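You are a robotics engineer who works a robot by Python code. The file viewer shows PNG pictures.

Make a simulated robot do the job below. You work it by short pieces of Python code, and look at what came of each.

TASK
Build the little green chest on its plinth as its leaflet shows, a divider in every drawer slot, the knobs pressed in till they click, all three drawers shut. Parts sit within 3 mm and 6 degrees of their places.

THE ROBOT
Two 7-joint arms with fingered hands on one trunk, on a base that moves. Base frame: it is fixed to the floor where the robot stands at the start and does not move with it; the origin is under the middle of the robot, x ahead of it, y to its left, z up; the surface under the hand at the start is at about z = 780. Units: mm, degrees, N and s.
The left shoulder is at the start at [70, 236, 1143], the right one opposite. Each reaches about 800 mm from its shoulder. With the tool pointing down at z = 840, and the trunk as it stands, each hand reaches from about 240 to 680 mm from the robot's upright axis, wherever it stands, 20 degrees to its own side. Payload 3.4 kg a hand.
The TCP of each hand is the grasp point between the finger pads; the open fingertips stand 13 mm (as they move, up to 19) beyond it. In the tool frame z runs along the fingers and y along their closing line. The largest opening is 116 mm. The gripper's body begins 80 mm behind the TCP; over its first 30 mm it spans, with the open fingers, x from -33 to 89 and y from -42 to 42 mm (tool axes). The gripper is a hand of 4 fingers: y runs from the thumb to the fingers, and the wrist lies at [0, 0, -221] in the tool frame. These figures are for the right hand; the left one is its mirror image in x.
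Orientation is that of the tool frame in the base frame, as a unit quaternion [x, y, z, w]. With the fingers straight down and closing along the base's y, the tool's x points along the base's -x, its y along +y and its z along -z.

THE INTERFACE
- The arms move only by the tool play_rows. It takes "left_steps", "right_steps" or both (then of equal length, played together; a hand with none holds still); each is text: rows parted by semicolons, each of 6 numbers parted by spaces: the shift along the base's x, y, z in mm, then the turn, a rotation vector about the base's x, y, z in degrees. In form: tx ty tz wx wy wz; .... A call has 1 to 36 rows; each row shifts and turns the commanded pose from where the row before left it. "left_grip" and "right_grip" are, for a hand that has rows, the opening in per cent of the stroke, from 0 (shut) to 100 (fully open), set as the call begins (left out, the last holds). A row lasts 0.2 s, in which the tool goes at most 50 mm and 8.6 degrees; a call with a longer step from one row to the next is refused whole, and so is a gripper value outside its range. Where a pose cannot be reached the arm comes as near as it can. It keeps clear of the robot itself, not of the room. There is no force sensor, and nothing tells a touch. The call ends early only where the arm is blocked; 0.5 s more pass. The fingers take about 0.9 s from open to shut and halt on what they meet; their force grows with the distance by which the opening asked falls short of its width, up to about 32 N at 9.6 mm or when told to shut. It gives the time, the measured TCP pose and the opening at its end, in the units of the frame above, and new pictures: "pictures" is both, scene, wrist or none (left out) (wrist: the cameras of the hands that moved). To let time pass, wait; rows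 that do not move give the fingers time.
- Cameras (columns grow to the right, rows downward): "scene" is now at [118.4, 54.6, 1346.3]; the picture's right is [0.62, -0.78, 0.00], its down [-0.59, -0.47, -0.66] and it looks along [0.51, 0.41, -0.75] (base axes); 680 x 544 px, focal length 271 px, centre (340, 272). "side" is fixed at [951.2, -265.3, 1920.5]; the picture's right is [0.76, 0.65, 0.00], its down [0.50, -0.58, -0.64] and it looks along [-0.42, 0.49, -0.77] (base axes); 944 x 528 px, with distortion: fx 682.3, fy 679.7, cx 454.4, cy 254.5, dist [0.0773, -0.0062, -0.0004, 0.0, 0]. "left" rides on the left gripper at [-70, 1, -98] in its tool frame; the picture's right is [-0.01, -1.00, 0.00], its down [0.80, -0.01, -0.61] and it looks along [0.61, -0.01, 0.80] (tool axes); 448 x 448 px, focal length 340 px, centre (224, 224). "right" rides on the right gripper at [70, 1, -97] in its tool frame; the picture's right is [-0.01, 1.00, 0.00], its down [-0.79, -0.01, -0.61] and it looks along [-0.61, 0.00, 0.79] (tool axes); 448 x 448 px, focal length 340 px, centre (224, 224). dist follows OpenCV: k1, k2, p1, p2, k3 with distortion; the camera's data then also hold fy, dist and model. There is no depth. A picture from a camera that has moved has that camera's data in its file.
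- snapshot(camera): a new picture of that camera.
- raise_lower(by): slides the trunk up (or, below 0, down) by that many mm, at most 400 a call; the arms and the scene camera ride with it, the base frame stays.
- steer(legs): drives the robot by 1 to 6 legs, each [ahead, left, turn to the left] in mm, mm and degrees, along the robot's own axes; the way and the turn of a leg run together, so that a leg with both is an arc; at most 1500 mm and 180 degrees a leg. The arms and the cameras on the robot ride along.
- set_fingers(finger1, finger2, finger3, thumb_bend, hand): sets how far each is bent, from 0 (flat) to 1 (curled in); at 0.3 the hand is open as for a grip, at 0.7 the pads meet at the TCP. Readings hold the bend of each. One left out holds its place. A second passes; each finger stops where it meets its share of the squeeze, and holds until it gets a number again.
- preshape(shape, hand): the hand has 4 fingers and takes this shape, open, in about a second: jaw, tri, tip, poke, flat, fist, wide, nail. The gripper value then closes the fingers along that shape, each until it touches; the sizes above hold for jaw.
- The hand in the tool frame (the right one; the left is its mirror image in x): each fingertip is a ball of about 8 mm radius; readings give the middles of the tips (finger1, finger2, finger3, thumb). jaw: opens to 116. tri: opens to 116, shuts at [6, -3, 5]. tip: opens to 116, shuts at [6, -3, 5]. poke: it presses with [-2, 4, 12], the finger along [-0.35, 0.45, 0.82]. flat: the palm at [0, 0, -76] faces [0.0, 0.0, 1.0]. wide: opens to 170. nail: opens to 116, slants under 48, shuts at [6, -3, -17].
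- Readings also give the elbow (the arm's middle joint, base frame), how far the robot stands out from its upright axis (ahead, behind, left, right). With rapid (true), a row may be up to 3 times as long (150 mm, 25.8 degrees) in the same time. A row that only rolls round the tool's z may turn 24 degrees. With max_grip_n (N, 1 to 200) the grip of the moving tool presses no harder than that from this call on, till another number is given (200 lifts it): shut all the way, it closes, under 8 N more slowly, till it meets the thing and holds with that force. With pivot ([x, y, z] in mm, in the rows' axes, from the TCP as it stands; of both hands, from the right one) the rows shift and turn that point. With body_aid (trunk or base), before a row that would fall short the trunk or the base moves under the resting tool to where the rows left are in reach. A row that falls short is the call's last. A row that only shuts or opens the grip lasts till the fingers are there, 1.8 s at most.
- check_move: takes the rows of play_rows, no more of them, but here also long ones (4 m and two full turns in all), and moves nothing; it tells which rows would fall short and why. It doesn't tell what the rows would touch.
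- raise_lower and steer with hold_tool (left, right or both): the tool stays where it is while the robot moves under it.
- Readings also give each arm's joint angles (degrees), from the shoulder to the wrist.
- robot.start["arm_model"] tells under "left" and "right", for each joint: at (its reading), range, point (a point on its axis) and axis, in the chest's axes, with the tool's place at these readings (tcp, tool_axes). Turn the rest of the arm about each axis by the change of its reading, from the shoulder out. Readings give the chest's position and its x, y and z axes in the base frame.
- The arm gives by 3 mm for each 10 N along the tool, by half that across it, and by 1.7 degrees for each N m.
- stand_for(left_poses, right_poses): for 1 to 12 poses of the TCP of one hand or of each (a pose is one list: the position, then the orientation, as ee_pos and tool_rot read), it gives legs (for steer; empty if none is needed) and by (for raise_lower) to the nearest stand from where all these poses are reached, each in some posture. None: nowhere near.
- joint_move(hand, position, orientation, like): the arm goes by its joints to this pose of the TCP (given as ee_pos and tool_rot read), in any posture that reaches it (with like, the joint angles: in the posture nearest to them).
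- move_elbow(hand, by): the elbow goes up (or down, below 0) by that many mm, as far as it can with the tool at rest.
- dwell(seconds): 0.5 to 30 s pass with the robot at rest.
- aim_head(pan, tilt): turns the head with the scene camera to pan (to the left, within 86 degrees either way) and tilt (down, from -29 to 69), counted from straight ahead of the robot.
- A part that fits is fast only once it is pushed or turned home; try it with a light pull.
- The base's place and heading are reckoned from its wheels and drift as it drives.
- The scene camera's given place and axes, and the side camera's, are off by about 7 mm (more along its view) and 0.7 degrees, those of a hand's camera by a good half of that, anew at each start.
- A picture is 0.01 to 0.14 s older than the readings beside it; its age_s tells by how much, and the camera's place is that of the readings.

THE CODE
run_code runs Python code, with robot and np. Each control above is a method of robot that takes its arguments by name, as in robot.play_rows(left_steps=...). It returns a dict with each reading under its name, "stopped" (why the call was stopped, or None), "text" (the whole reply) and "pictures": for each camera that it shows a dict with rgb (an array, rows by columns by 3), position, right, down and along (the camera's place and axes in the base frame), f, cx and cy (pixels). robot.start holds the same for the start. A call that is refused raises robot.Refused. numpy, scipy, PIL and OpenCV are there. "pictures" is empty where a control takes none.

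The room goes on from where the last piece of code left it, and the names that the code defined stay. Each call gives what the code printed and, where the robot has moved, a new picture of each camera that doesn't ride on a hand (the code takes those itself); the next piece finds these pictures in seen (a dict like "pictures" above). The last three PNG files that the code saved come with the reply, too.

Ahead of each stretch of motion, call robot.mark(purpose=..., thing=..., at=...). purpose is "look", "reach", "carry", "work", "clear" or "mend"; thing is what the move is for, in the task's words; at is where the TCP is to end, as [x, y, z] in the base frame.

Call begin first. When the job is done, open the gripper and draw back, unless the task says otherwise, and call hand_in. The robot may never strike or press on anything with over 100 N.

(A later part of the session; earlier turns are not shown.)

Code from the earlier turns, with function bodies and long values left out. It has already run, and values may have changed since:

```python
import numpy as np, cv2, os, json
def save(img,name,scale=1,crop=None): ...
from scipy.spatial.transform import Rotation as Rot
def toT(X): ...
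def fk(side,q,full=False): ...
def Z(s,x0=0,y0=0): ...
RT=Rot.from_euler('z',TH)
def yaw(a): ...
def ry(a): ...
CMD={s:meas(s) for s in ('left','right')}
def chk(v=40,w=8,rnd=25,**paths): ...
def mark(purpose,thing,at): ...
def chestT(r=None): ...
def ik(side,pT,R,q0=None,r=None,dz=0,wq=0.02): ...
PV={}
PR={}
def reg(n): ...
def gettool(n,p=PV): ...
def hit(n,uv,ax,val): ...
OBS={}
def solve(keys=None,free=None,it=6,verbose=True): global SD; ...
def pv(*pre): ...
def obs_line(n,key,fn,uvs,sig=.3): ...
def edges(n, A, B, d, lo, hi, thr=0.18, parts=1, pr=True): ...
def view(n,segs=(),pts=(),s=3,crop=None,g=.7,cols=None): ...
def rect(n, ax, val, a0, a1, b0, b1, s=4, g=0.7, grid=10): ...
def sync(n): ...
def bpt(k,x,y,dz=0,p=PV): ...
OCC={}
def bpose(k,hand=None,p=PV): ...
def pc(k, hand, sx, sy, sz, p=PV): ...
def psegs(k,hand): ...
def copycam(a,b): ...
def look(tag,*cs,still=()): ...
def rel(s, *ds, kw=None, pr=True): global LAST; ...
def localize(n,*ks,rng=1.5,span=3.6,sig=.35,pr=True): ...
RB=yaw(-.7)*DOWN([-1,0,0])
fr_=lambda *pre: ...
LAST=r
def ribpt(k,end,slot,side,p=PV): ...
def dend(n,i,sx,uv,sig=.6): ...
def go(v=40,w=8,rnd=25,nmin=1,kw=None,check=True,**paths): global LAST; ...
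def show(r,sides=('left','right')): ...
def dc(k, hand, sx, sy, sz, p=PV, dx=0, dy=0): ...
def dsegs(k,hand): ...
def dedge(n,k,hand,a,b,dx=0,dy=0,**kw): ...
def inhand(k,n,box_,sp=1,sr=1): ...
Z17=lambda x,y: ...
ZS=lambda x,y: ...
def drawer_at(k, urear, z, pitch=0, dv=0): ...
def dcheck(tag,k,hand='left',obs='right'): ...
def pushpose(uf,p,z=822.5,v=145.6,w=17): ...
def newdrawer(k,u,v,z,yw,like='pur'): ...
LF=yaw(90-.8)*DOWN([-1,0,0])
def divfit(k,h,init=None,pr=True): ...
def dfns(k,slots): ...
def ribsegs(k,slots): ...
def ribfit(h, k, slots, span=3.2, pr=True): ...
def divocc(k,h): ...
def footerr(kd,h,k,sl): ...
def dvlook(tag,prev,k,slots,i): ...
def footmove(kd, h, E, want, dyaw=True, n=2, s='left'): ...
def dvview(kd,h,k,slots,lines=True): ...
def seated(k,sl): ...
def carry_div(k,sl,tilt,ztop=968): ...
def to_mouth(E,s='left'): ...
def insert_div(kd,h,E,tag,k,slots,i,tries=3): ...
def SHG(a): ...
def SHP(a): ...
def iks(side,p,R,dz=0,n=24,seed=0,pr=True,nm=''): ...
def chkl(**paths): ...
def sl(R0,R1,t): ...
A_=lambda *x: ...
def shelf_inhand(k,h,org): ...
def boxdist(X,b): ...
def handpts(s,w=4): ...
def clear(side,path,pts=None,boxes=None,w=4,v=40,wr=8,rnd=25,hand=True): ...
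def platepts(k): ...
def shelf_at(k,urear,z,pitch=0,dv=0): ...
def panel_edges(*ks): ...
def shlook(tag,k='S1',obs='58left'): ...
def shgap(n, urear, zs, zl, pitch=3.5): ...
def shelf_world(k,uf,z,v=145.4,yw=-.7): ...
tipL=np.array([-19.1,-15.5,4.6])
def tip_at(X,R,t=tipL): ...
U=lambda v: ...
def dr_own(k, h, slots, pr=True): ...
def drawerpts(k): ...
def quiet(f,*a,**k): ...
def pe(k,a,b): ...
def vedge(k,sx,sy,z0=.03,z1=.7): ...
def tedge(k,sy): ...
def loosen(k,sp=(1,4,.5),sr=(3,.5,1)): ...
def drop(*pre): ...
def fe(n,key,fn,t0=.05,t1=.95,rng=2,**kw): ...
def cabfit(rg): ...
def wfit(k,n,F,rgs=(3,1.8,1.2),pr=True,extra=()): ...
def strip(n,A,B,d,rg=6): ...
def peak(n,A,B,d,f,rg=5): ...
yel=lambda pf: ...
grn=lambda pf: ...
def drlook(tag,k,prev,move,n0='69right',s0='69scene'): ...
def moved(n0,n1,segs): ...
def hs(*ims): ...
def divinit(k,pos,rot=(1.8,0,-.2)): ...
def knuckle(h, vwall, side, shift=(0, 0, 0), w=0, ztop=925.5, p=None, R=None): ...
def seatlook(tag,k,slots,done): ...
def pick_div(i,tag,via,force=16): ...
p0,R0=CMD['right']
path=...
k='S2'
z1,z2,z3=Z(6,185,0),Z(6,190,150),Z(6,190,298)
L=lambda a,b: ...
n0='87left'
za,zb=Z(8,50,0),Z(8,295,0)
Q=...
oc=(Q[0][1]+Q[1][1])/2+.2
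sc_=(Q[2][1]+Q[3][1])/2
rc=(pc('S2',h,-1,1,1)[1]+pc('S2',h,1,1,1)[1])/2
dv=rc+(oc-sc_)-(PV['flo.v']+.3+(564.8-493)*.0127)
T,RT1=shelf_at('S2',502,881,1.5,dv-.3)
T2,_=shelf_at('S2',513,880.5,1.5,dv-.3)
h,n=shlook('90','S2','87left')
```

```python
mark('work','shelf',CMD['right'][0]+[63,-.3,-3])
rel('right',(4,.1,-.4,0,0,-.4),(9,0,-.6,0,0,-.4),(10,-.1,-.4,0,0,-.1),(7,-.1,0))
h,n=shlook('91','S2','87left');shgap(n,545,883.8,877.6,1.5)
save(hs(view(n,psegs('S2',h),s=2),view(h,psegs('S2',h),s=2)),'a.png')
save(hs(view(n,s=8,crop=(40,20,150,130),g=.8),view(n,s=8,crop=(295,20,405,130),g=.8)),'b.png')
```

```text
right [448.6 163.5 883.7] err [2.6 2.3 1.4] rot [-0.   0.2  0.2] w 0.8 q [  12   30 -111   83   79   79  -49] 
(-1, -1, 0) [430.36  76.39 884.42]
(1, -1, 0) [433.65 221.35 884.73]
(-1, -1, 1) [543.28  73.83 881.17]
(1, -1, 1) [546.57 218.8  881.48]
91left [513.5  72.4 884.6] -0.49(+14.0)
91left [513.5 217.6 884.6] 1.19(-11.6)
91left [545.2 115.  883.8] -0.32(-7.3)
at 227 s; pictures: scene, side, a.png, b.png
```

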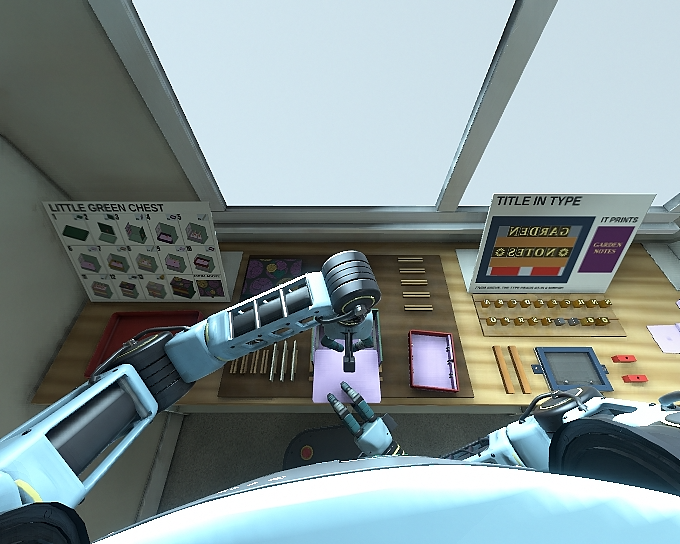

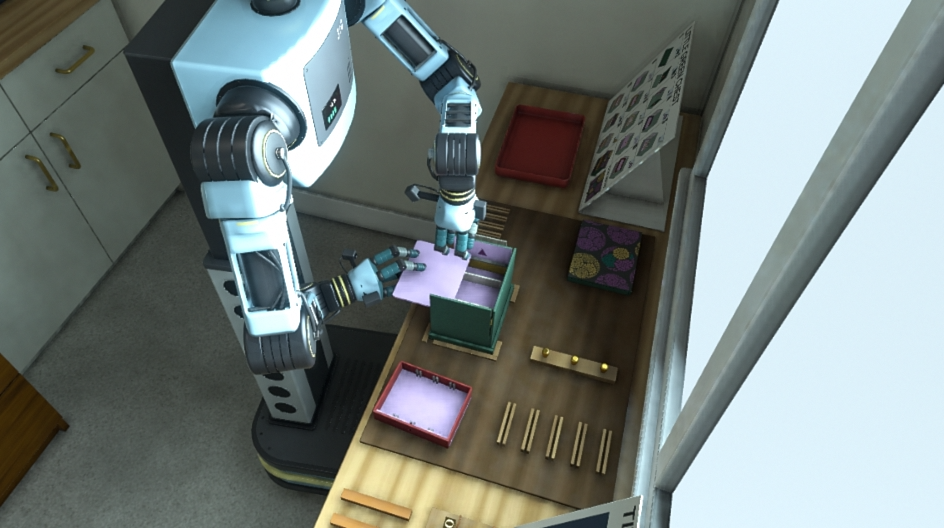

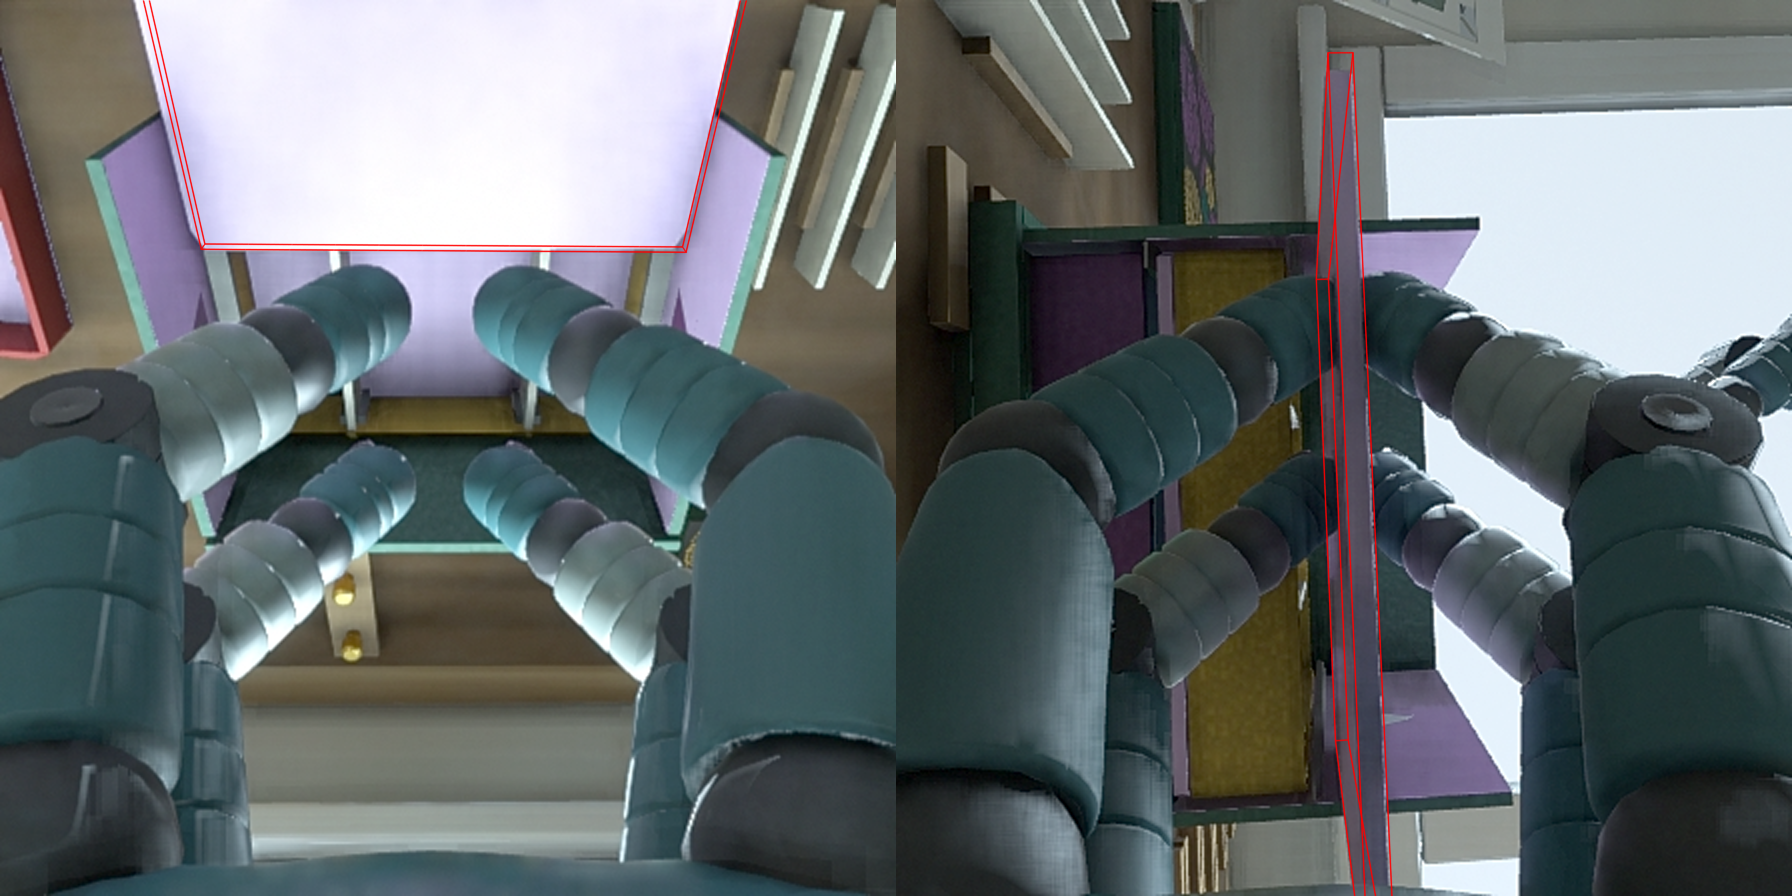

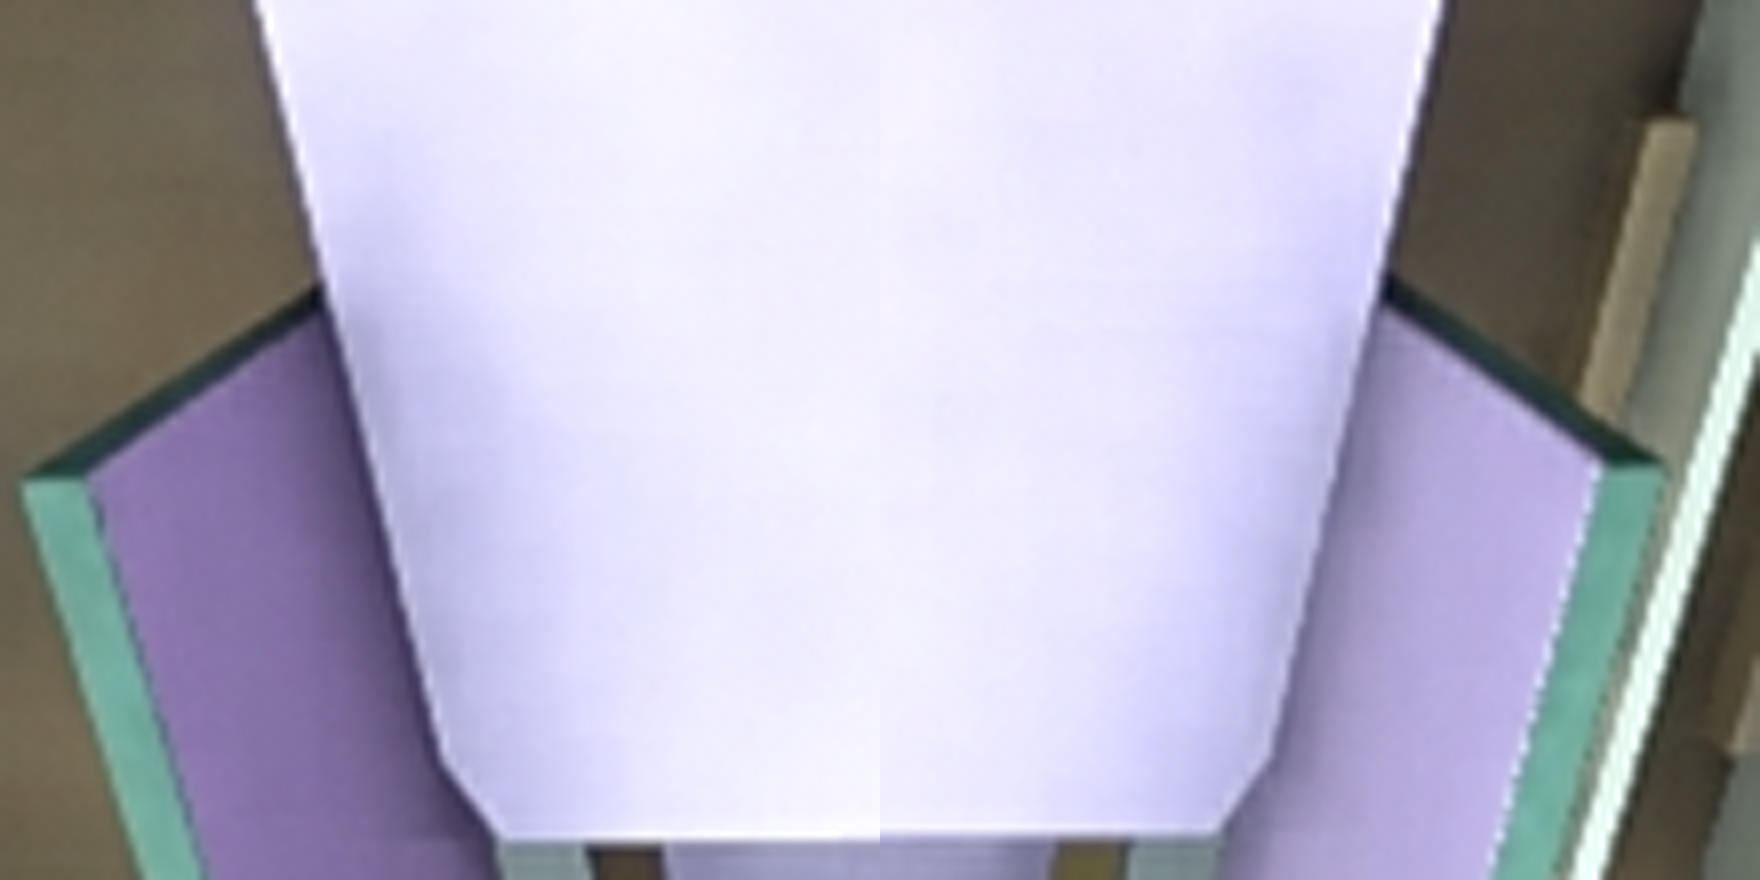

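```python
rel('right',(5,-.06,-.3),(11,-.15,-.7),(11,-.15,-1),(6,-.08,-1),(0,0,-.8))
mark('clear','shelf',CMD['right'][0]+[0,0,-1])
rel('right',(0,0,-.5),(0,0,-.5),(0,0,0),kw=dict(right_grip=13))
look('92','right','left',still={'left':'87left'});h,n='92right','92left';OCC[h]=[];OCC[n]=[]
print(gettool(h)[0],LAST['right_fingertips'])
shelf_world('W2',466,877.8)
save(hs(view(n,psegs('W2',None),s=2),view(h,psegs('W2',None)+psegs('W1',None),s=2)),'a.png')
```

```text
right [481.  160.3 883.4] err [ 2.  -0.4  4.9] rot [0.1 0.2 0.3] w 0.7 q [  15   31 -109   83   80   76  -47] 
right [480.4 162.1 880.9] err [1.4 1.4 3.4] rot [0.  0.1 0.3] w 15.4 q [  15   31 -109   82   80   76  -46] 
[481.12 161.57 880.7 ] [[18.7, 15.4, 3.7], [-18.7, 15.7, 5.3], [-18.7, -15.6, 5.3], [19.3, -15.6, 4.4]]
at 230 s; pictures: scene, side, a.png
```

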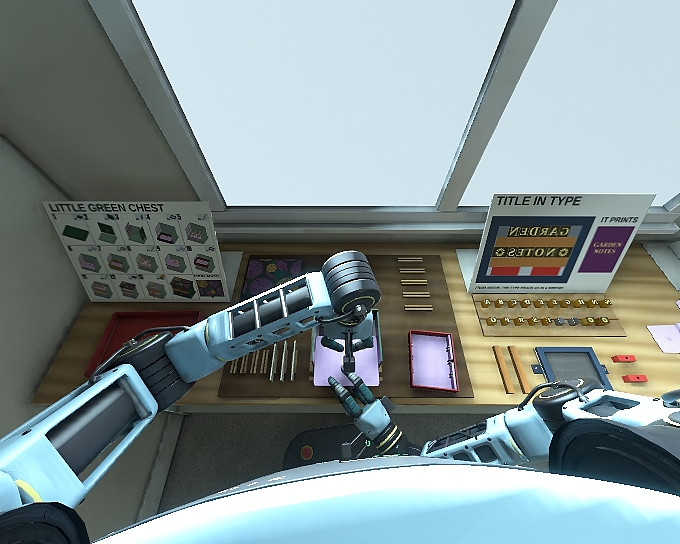

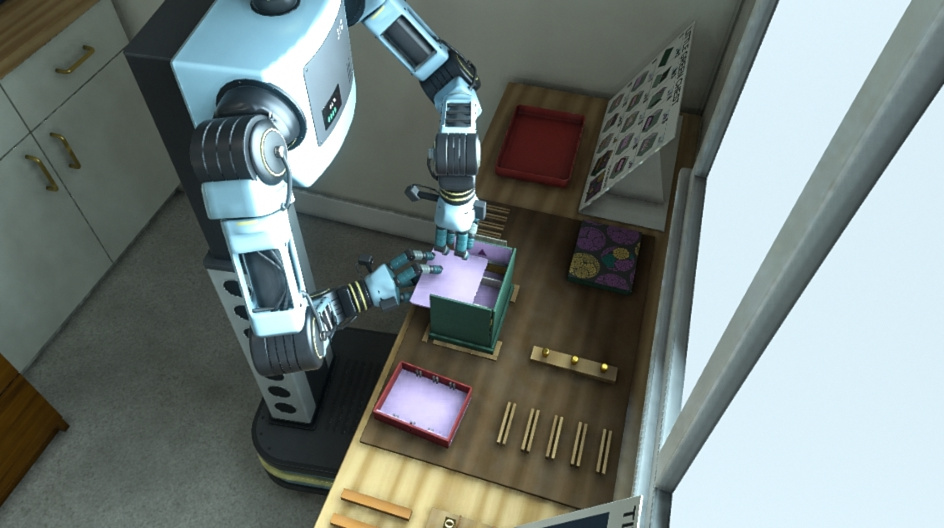

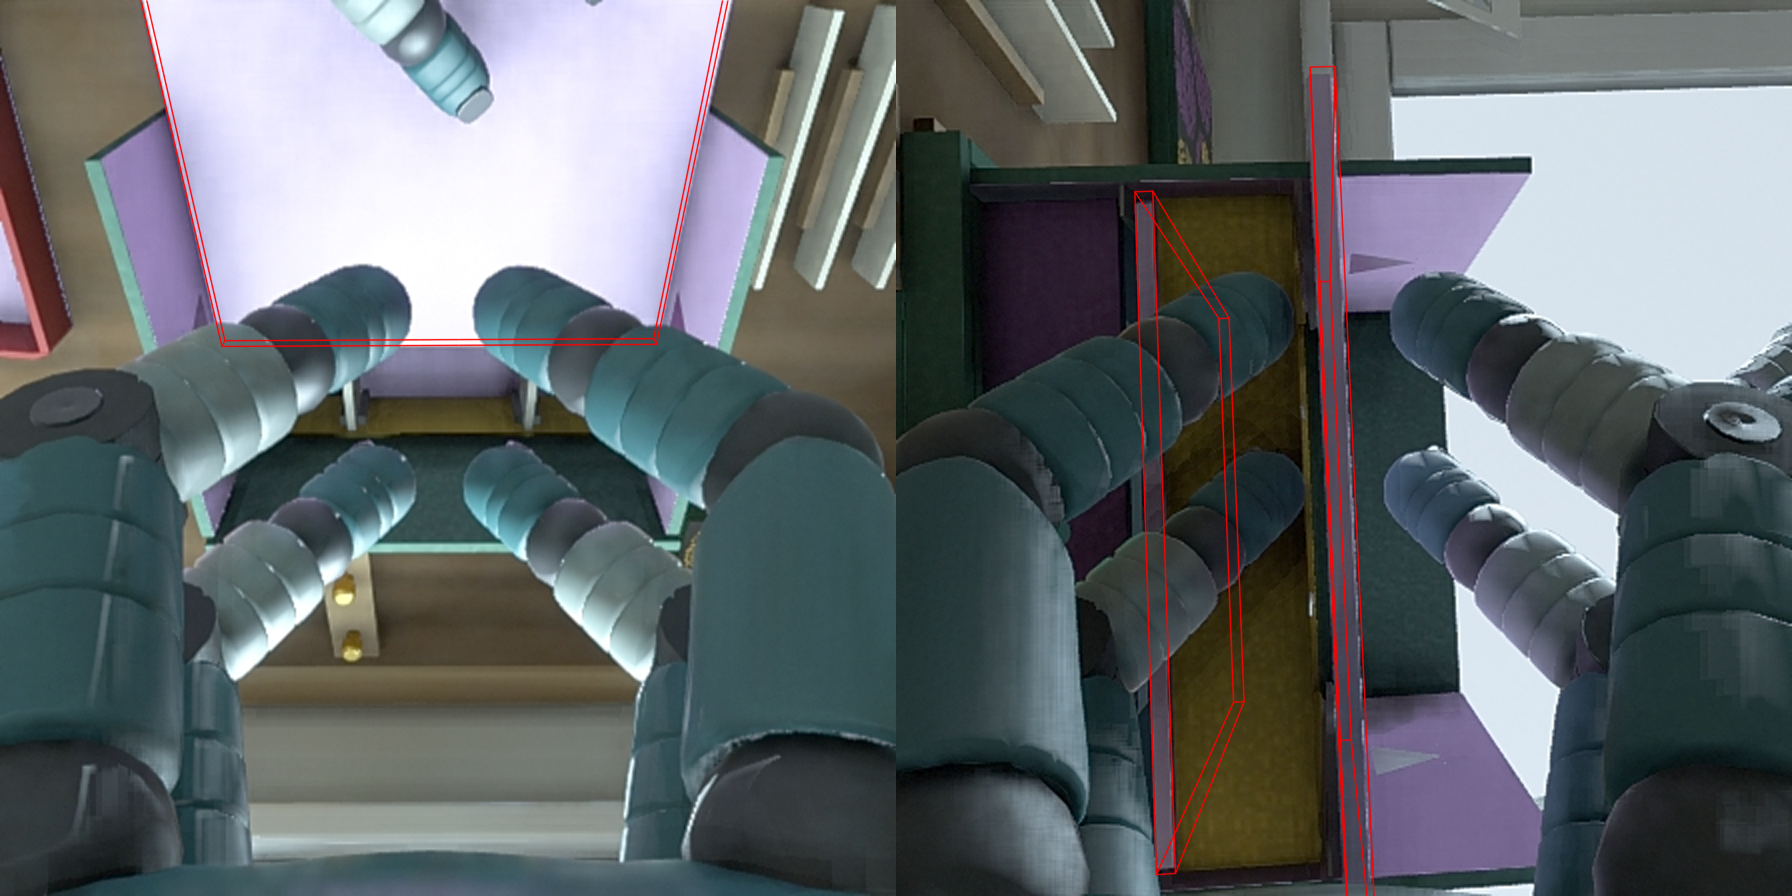

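```python
sync(h);p0,R0=CMD['right'];print(p0+R0.apply(tipL))
a_=tip_at([449,146.3,879.9],R0);b_=tip_at([491,145.6,879.9],R0)
path=[(p0+[-30,-2,0],R0),(p0+[-52,-4,0],R0),(A_(p0[0]-54,a_[1],a_[2]),R0),(a_,R0)]
clear('right',path,boxes={'shelf':(465,579,73,218,877.8,881.8)},w=15,rnd=8,v=22)
mark('reach','shelf',a_);go(right=path,v=22,rnd=8)
mark('work','shelf',b_);go(right=[(b_,R0)],v=10)
look('93','right','left',still={'left':'87left'});h,n='93right','93left';OCC[h]=[];OCC[n]=[]
p,R=gettool(h);print(p,p+R@tipL)
edges(n,[500,85,881.7],[500.4,110,881.7],[1,0,0],-8,8,thr=.3);edges(n,[501,185,881.7],[501.4,210,881.7],[1,0,0],-8,8,thr=.3)
shelf_world('W2',499,877.8)
save(hs(view(n,psegs('W2',None),s=2),view(h,psegs('W2',None),s=2)),'a.png')
```

```text
[497.53 150.56 865.35]
4 rows {'shelf': [(4, 0.0)]}
right [434.9 156.4 893.6] err [ 2.3 -0.9 -1.7] rot [-0.2 -0.1 -0.1] w 15.4 q [  11   32 -112   86   78   80  -51] 
right [474.6 155.8 894.5] err [ 0.  -0.8 -0.8] rot [-0.2 -0.2  0. ] w 15.4 q [  14   34 -109   87   79   76  -49] 
[475.98 156.09 894.45] [492.42 145.08 879.13]
93left [500.2  97.5 881.7] -4.17(-5.6) -3.52(+3.7) 2.20(+12.0)
93left [501.2 197.5 881.7] 2.92(+16.5)
at 233 s; pictures: scene, side, a.png
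```

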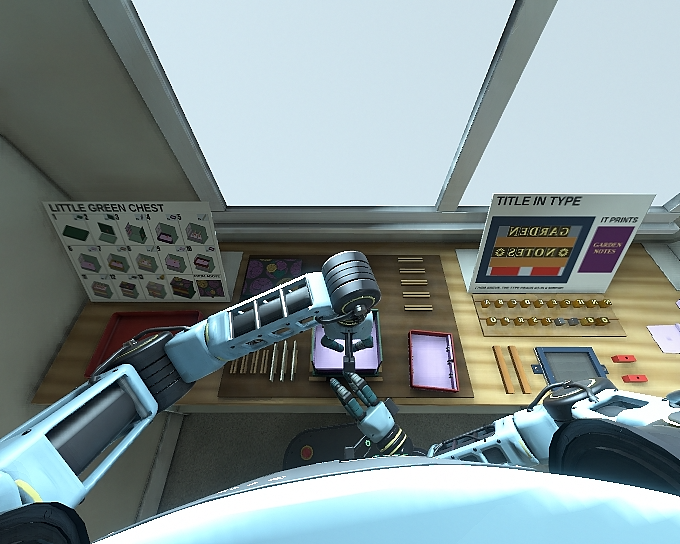

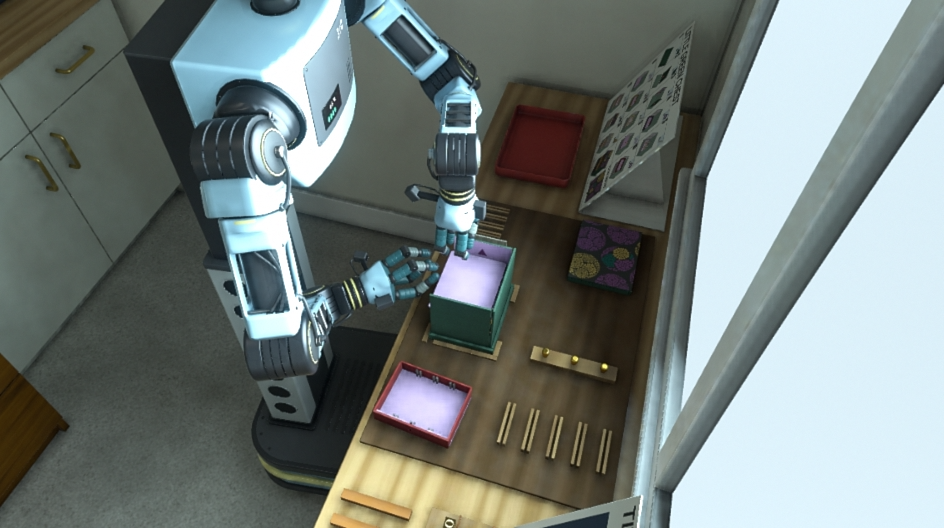

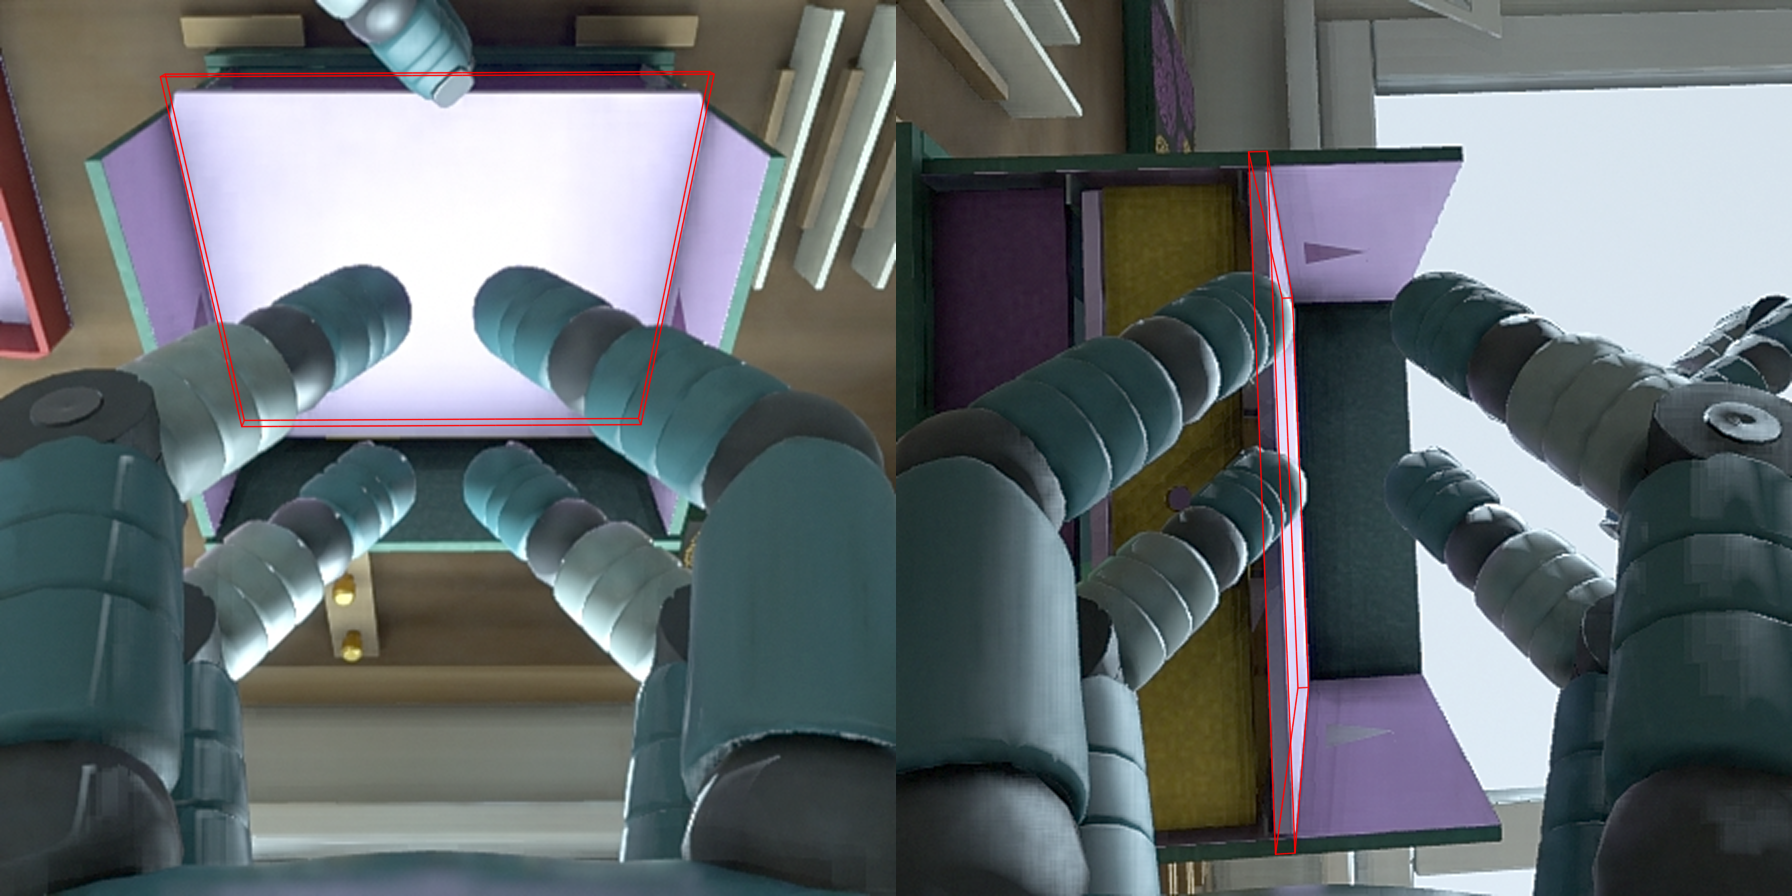

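```python
mark('work','shelf',CMD['right'][0]+[5.8,0,0])
rel('right',(2.5,0,0),(2.3,-.05,0),(1,0,0))
look('94','right','left','side','scene',still={'left':'87left'});h,n='94right','94left';OCC[h]=[];OCC[n]=[]
edges(n,[509,85,881.7],[509.4,110,881.7],[1,0,0],-8,8,thr=.3);edges(n,[510,185,881.7],[510.4,210,881.7],[1,0,0],-8,8,thr=.3)
shelf_world('W2',509.2,877.8)
for nm,pt in (('RP top front in',(103/2,160/2)),('LP top front in',(770/2,156/2)),('BK top in L',(660/2,543/2)),('BK top in R',(230/2,543/2))): print(nm,hit(n,pt,'z',925.3))
save(hs(view(n,psegs('W2',None),s=2),view(h,s=2)),'a.png')
pv('red.')
save(hs(rect('54right','z',817.2,-150,-5,455,625,s=5),rect('94side','z',817.2,-150,-5,455,625,s=5)),'b.png')
```

```text
right [480.9 156.8 894.5] err [ 0.5  0.2 -0.8] rot [-0.2 -0.2 -0.1] w 15.3 q [  16   33 -110   87   80   76  -48] 
94left [509.2  97.5 881.7] -7.63(+7.8) -6.54(-7.7) -5.23(+5.7) -0.84(+14.8)
94left [510.2 197.5 881.7] -7.12(+6.7) -6.30(-7.8) -4.59(+4.5) -0.18(+14.6)
RP top front in [507.58  72.34 925.3 ]
LP top front in [509.19 218.83 925.3 ]
BK top in L [629.71 215.83 925.3 ]
BK top in R [626.99  75.09 925.3 ]
red.u=539.73  red.v=-77.85  red.a=54.60  red.b=72.16  red.z=814.35  red.y=83.74
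at 234 s; pictures: scene, side, a.png, b.png
```

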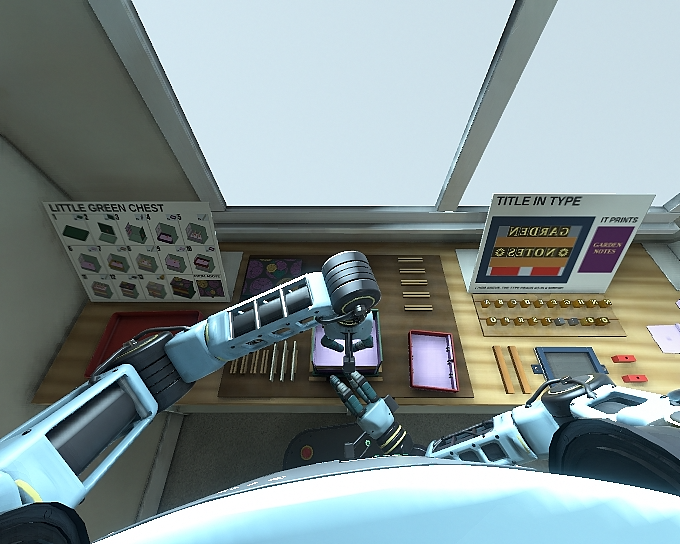

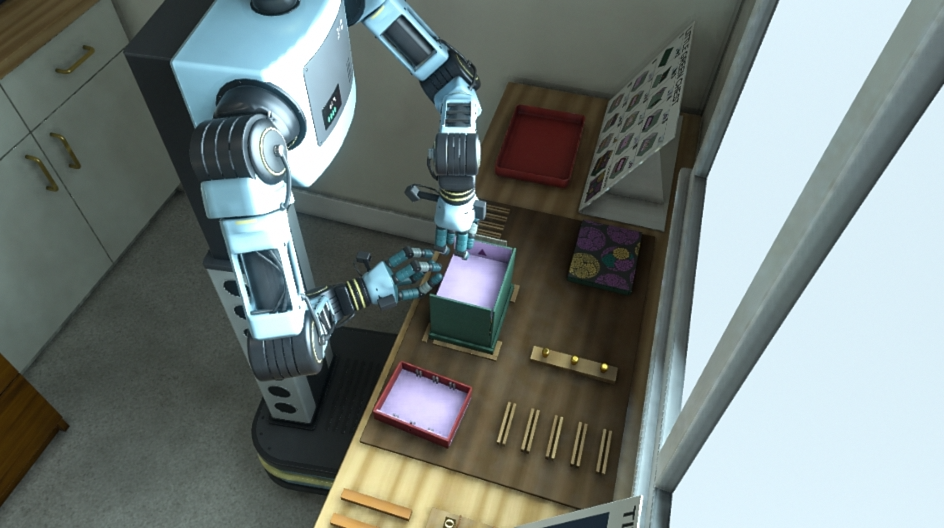

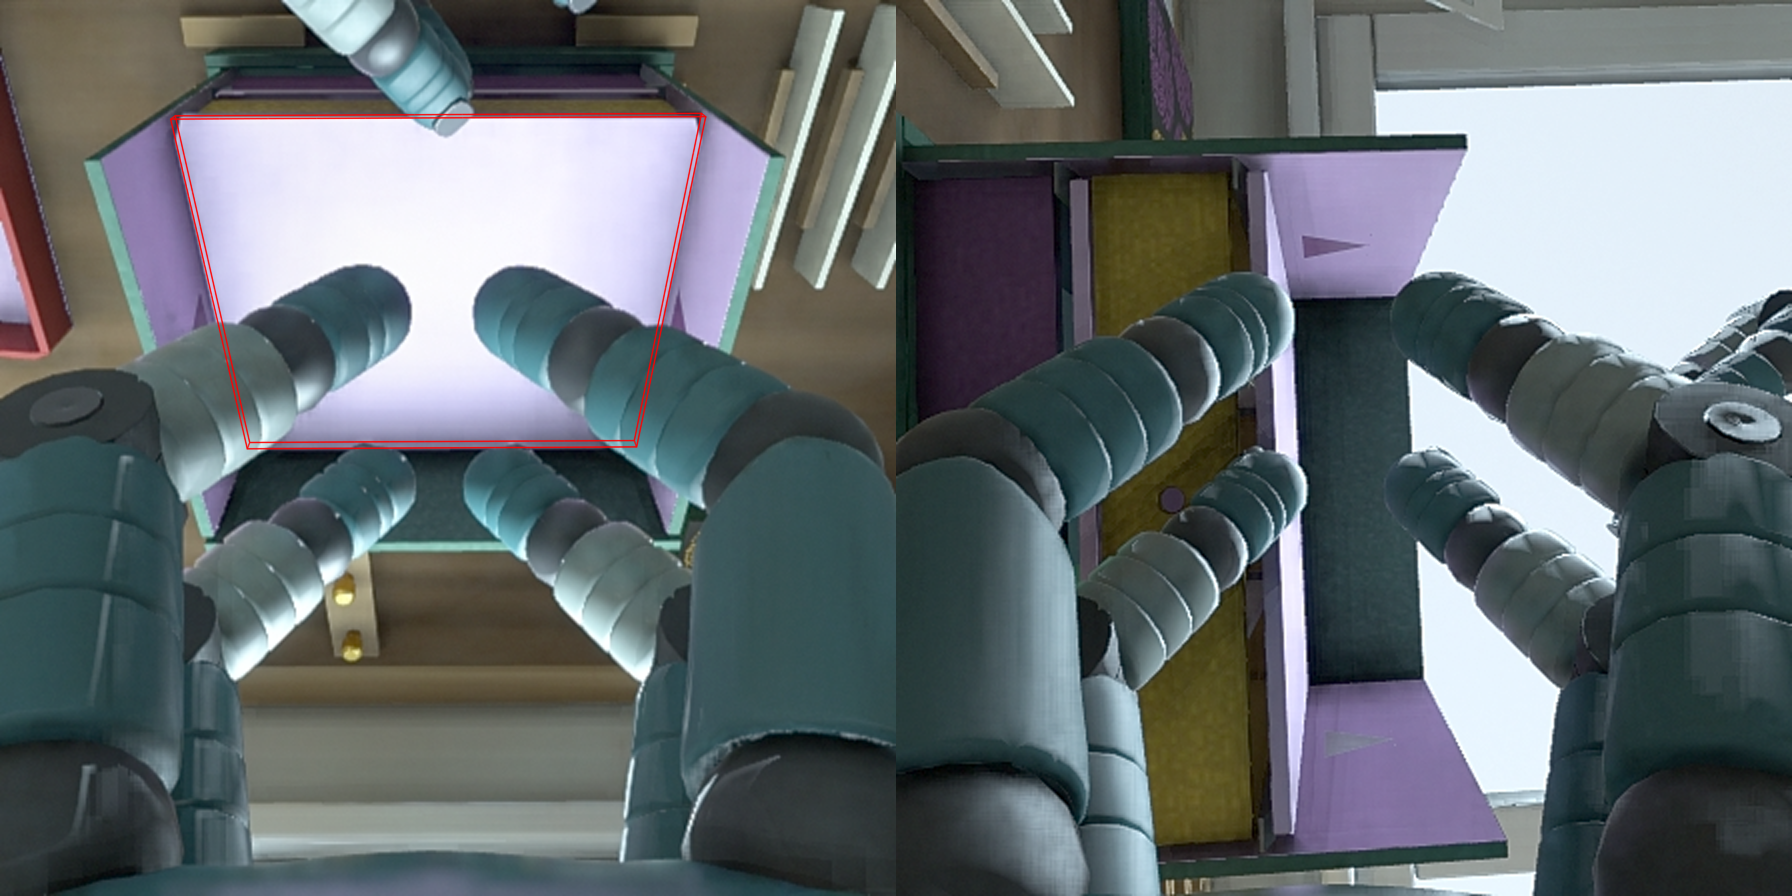

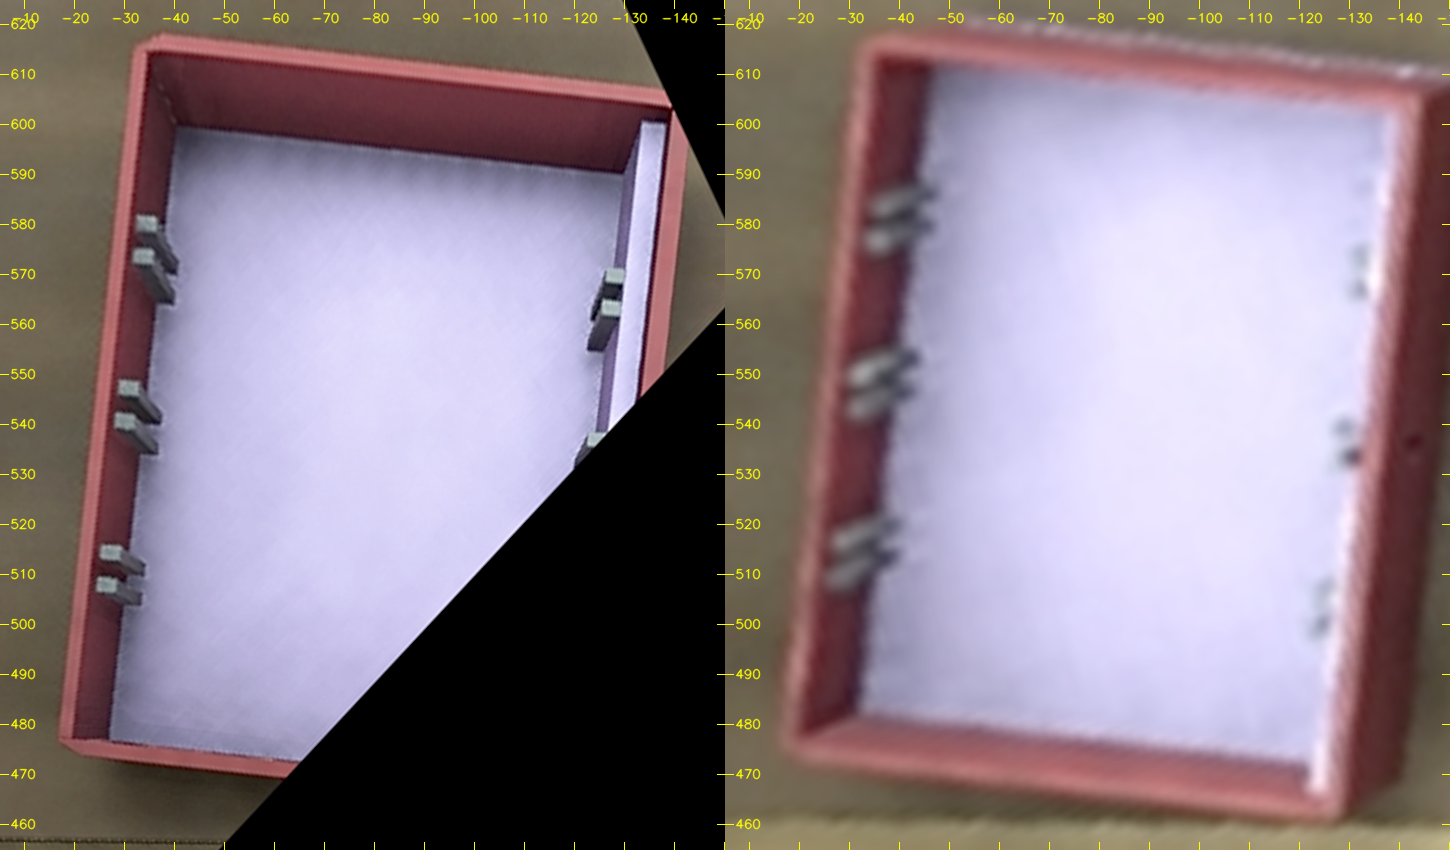

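```python
newdrawer('R0',540.9,-80.2,817.2,83.7)
RGr=yaw(83.7+.7)*yaw(-.7)*ry(-1)*yaw(.7)*RB;print(RB.apply([70,0,-97]),RGr.apply([70,0,-97]),RGr.apply([0,0,-221]))
GR=bpt('R0',-55.8+4.4,0,-7);print(GR)
sync('94right');pR,RR_=CMD['right'];LO2=A_(535,290,975)
pathR=[(pR+[-35,-12,2],RR_),(A_(425,20,925),sl(RR_,RGr,.4)),(A_(510,-115,905),sl(RR_,RGr,.92)),(GR+[0,0,62],RGr),(GR+[0,0,32],RGr)]
pathL=[(LO2,LF)]
clear('right',pathR,w=17);chk(right=pathR,left=pathL)
RE=ry(-1)*RB
P=pathR+[(GR,RGr),(GR+[0,0,70],RGr),(A_(420,-110,900),sl(RGr,RE,.55)),(A_(372,-10,905),RE),(A_(376,110,906),RE),(A_(386,146,906),RE),(A_(514,145,904),RE),(A_(514,145,950),RE)]
r=chkl(right=P,left=pathL)
```

```text
[ -0.86 -69.99  97.  ] [69.39 -9.36 96.99] [ -0.42  -3.83 220.97]
[ 535.26 -131.29  810.2 ]
23 rows {'cab': [(-2, 0.0)], 'red': [(12, 23.0)], 'mat': [(42, 23.0)]}
23 rows: right hand would fall short: row 17, 18, 19, 20, 21, 22 (row 17: joint 4, 5 at its end (1 is at the shoulder); short by 13.0 mm and 7.0 degrees; another posture of the arm reaches the last pose; with body_aid the robot looks for a place from which the rows are in reach)
left fingertips at the last pose, as now bent (base frame): [[363.0, 457.0, 970.0], [398.0, 472.0, 971.0], [389.0, 495.0, 971.0], [353.0, 481.0, 970.0]]
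right fingertips at the last pose, as now bent (base frame): [[566.0, 83.0, 837.0], [530.0, 71.0, 837.0], [520.0, 102.0, 837.0], [557.0, 113.0, 837.0]]
right hand would fall short: row 3, 4, 5, 6, 7, 8, 9, 10, 11, 12, 13 (row 3: joint 4, 5 at its end (1 is at the shoulder); short by 61.0 mm and 29.0 degrees; the last pose is in reach with the trunk moved by -350.0 mm; with body_aid the robot looks for a place from which the rows are in reach)
left fingertips at the last pose, as now bent (base frame): [[363.0, 458.0, 971.0], [398.0, 472.0, 972.0], [389.0, 495.0, 972.0], [353.0, 482.0, 971.0]]
right fingertips at the last pose, as now bent (base frame): [[407.0, 314.0, 945.0], [392.0, 349.0, 945.0], [421.0, 361.0, 945.0], [436.0, 326.0, 945.0]]
at 234 s; pictures: scene, side
```

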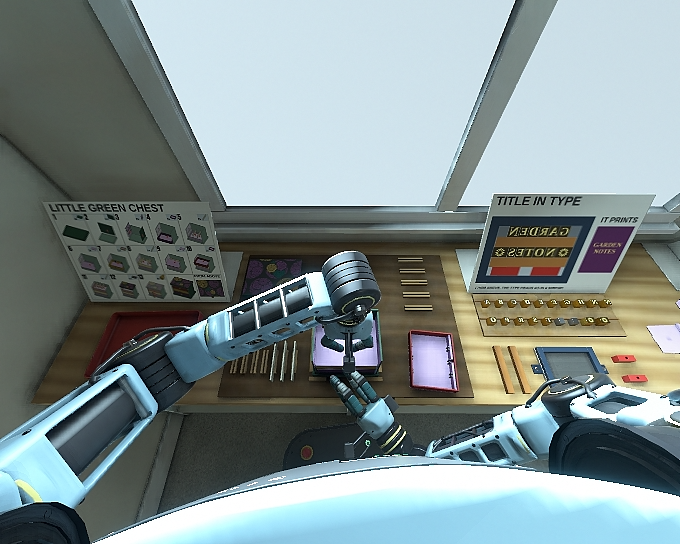

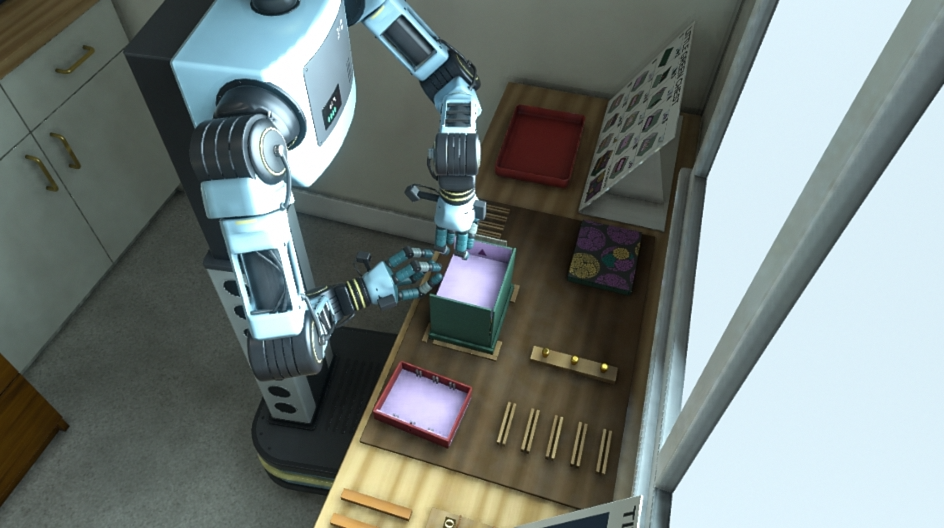

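```python
HT=Rot.from_rotvec([0,0,np.pi]);RG2=RGr*HT;RE2=RE*HT
print(np.degrees((RG2*RR_.inv()).magnitude()),np.degrees((RGr*RR_.inv()).magnitude()))
LO2=A_(535,305,975);pathL=[(LO2,LF)]
pathR=[(pR+[-35,-12,2],RR_),(A_(435,20,920),sl(RR_,RG2,.4)),(A_(515,-115,900),sl(RR_,RG2,.92)),(GR+[0,0,62],RG2),(GR+[0,0,32],RG2)]
clear('right',pathR,w=17);chk(right=pathR,left=pathL)
P=pathR+[(GR,RG2),(GR+[0,0,70],RG2),(A_(430,-110,895),sl(RG2,RE2,.55)),(A_(376,-10,900),RE2),(A_(378,110,906),RE2),(A_(386,146,906),RE2),(A_(514,145,904),RE2),(A_(514,145,950),RE2)]
r=chkl(right=P,left=pathL)
for nm,p_,R_ in (('grasp',GR,RG2),('mid',A_(376,-10,900),RE2),('entry',A_(386,146,906),RE2),('home',A_(514,145,904),RE2),('graspRB',GR,RGr),('midRB',A_(376,-10,900),RE),('entryRB',A_(386,146,906),RE)): iks('right',p_,R_,nm=nm,n=14)
```

```text
99.62664659032532 150.57921932700484
16 rows {'cab': [(-2, 0.0)], 'red': [(12, 16.0)], 'mat': [(42, 16.0)]}
16 rows: right hand would fall short: row 14, 15, 16 (row 14: joint 2, 5 at its end (1 is at the shoulder); short by 23.0 mm and 7.0 degrees; another posture of the arm reaches the last pose; with body_aid the robot looks for a place from which the rows are in reach)
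left fingertips at the last pose, as now bent (base frame): [[358.0, 472.0, 971.0], [393.0, 486.0, 972.0], [383.0, 509.0, 972.0], [348.0, 496.0, 971.0]]
right fingertips at the last pose, as now bent (base frame): [[520.0, 102.0, 838.0], [556.0, 113.0, 838.0], [566.0, 83.0, 836.0], [530.0, 71.0, 836.0]]
right hand would fall short: row 3, 4, 5, 6, 7, 8, 9, 10, 11, 12, 13 (row 3: joint 2, 5 at its end (1 is at the shoulder); short by 4.0 mm and 2.0 degrees; the last pose is in reach with the trunk moved by -350.0 mm; with body_aid the robot looks for a place from which the rows are in reach)
left fingertips at the last pose, as now bent (base frame): [[357.0, 471.0, 971.0], [392.0, 486.0, 972.0], [383.0, 509.0, 972.0], [347.0, 496.0, 971.0]]
right fingertips at the last pose, as now bent (base frame): [[421.0, 361.0, 946.0], [436.0, 326.0, 946.0], [407.0, 314.0, 944.0], [392.0, 348.0, 944.0]]
    grasp [ -17   56  -25  110 -139   67  136] margin 25 elbow [ 315. -295. 1169.] 3
    grasp [ 36  72 -90 110  50 -49 -24] margin 34 elbow [ 406. -316. 1241.] 8
    mid none
    entry [  77    7 -129  127 -127   69  -40] margin 17 elbow [ 574.  -54. 1255.] 4
    entry [  54   20 -112  127   41  -87  123] margin 17 elbow [ 526. -120. 1167.] 9
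    home [  58   28 -101  114 -128   80  -80] margin 30 elbow [ 536. -151. 1194.] 4
    home [  65   26 -107  114   56  -76  104] margin 30 elbow [ 550. -143. 1216.] 9
    graspRB [  43   72  -98  110 -130   48  -22] margin 34 elbow [ 414. -315. 1246.] 4
    graspRB [ -1  67 -48 110  46 -58 146] margin 26 elbow [ 358. -313. 1204.] 8
    midRB none
    entryRB [  44   24 -105  127 -144   93  116] margin 17 elbow [ 495. -137. 1138.] 9
    entryRB [  74    9 -126  127   51  -72  -43] margin 17 elbow [ 570.  -66. 1240.] 3
at 234 s; pictures: scene, side
```

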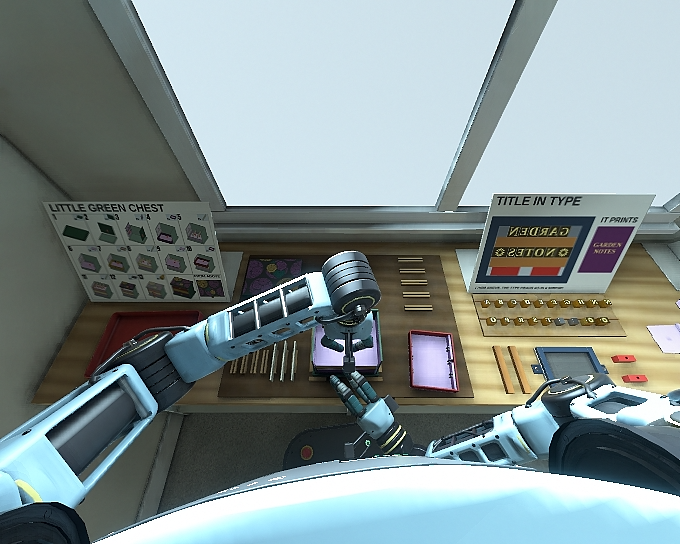

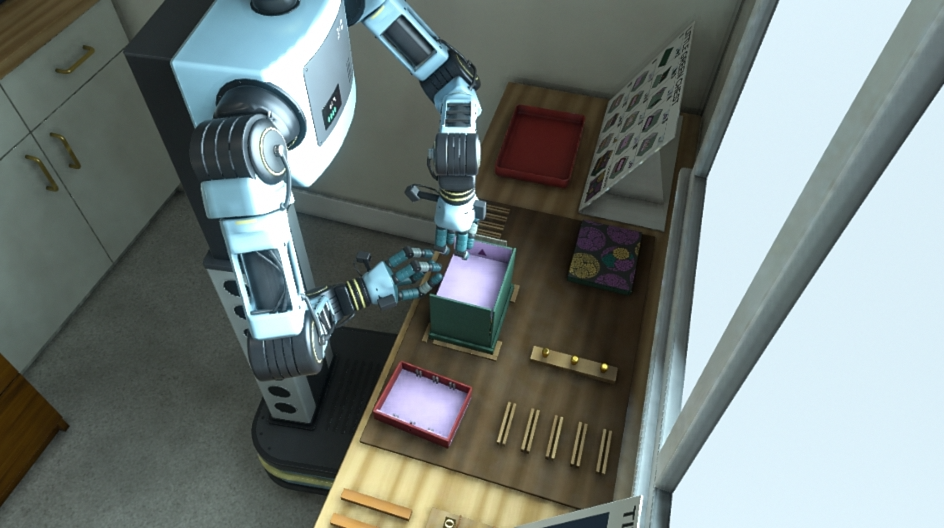

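```python
def jposes(side,q0,q1,ts,dz=0):
    o,A=chestT();o=o+[0,0,dz];out=[]
    for t in ts:
        X,Q=fk(side,np.array(q0,float)*(1-t)+np.array(q1,float)*t);out.append((toT(A@X+o),RT.inv()*Rot.from_matrix(A@Q)))
    return out
q0=np.array(LAST['right_joint angles']);qA=ik('right',GR+[0,0,62],RGr,[43,72,-98,110,-130,48,-22])[0];qB=ik('right',GR+[0,0,62],RG2,[36,72,-90,110,50,-49,-24])[0]
for nm,q1 in (('A',qA),('B',qB)):
    J=jposes('right',q0,q1,np.linspace(0,1,9));print(nm,np.round(q1),'turn',round(sum(np.degrees((J[i+1][1]*J[i][1].inv()).magnitude()) for i in range(8))))
    for p_,R_ in J: print('   ',np.round(p_),R_.apply([0,0,1]).round(2),R_.apply([0,1,0]).round(2))
```

```text
A [  47.   80.  -95.  121. -126.   55.  -24.] turn 217
    [481. 155. 895.] [0.76 0.64 0.05] [-0.04 -0.04  1.  ]
    [459. 169. 971.] [0.49 0.8  0.34] [-0.34 -0.18  0.92]
    [ 410.  164. 1016.] [0.09 0.88 0.47] [-0.56 -0.34  0.75]
    [ 354.  140. 1023.] [-0.32  0.86  0.4 ] [-0.68 -0.5   0.53]
    [315.  98. 993.] [-0.63  0.76  0.15] [-0.7  -0.64  0.3 ]
    [311.  44. 940.] [-0.77  0.6  -0.22] [-0.63 -0.77  0.11]
    [352. -18. 888.] [-0.69  0.39 -0.61] [-0.48 -0.88 -0.02]
    [432. -79. 859.] [-0.41  0.19 -0.89] [-0.3  -0.95 -0.07]
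    [ 535. -131.  872.] [ 0.    0.02 -1.  ] [-0.11 -0.99 -0.02]
B [ 39.  80. -87. 121.  54. -55. -25.] turn 108
    [481. 155. 895.] [0.76 0.64 0.05] [-0.04 -0.04  1.  ]
    [489. 163. 881.] [ 0.63  0.77 -0.07] [0.03 0.06 1.  ]
    [494. 159. 866.] [ 0.49  0.85 -0.21] [0.08 0.19 0.98]
    [496. 143. 852.] [ 0.34  0.86 -0.37] [0.11 0.35 0.93]
    [500. 112. 839.] [ 0.22  0.81 -0.54] [0.11 0.53 0.84]
    [505.  67. 831.] [ 0.12  0.7  -0.71] [0.1  0.7  0.71]
    [514.  10. 832.] [ 0.05  0.52 -0.86] [0.09 0.85 0.52]
    [525. -58. 844.] [ 0.01  0.28 -0.96] [0.09 0.95 0.28]
    [ 535. -131.  872.] [ 0.    0.02 -1.  ] [0.11 0.99 0.02]
at 234 s; pictures: none, as the robot has not moved
```

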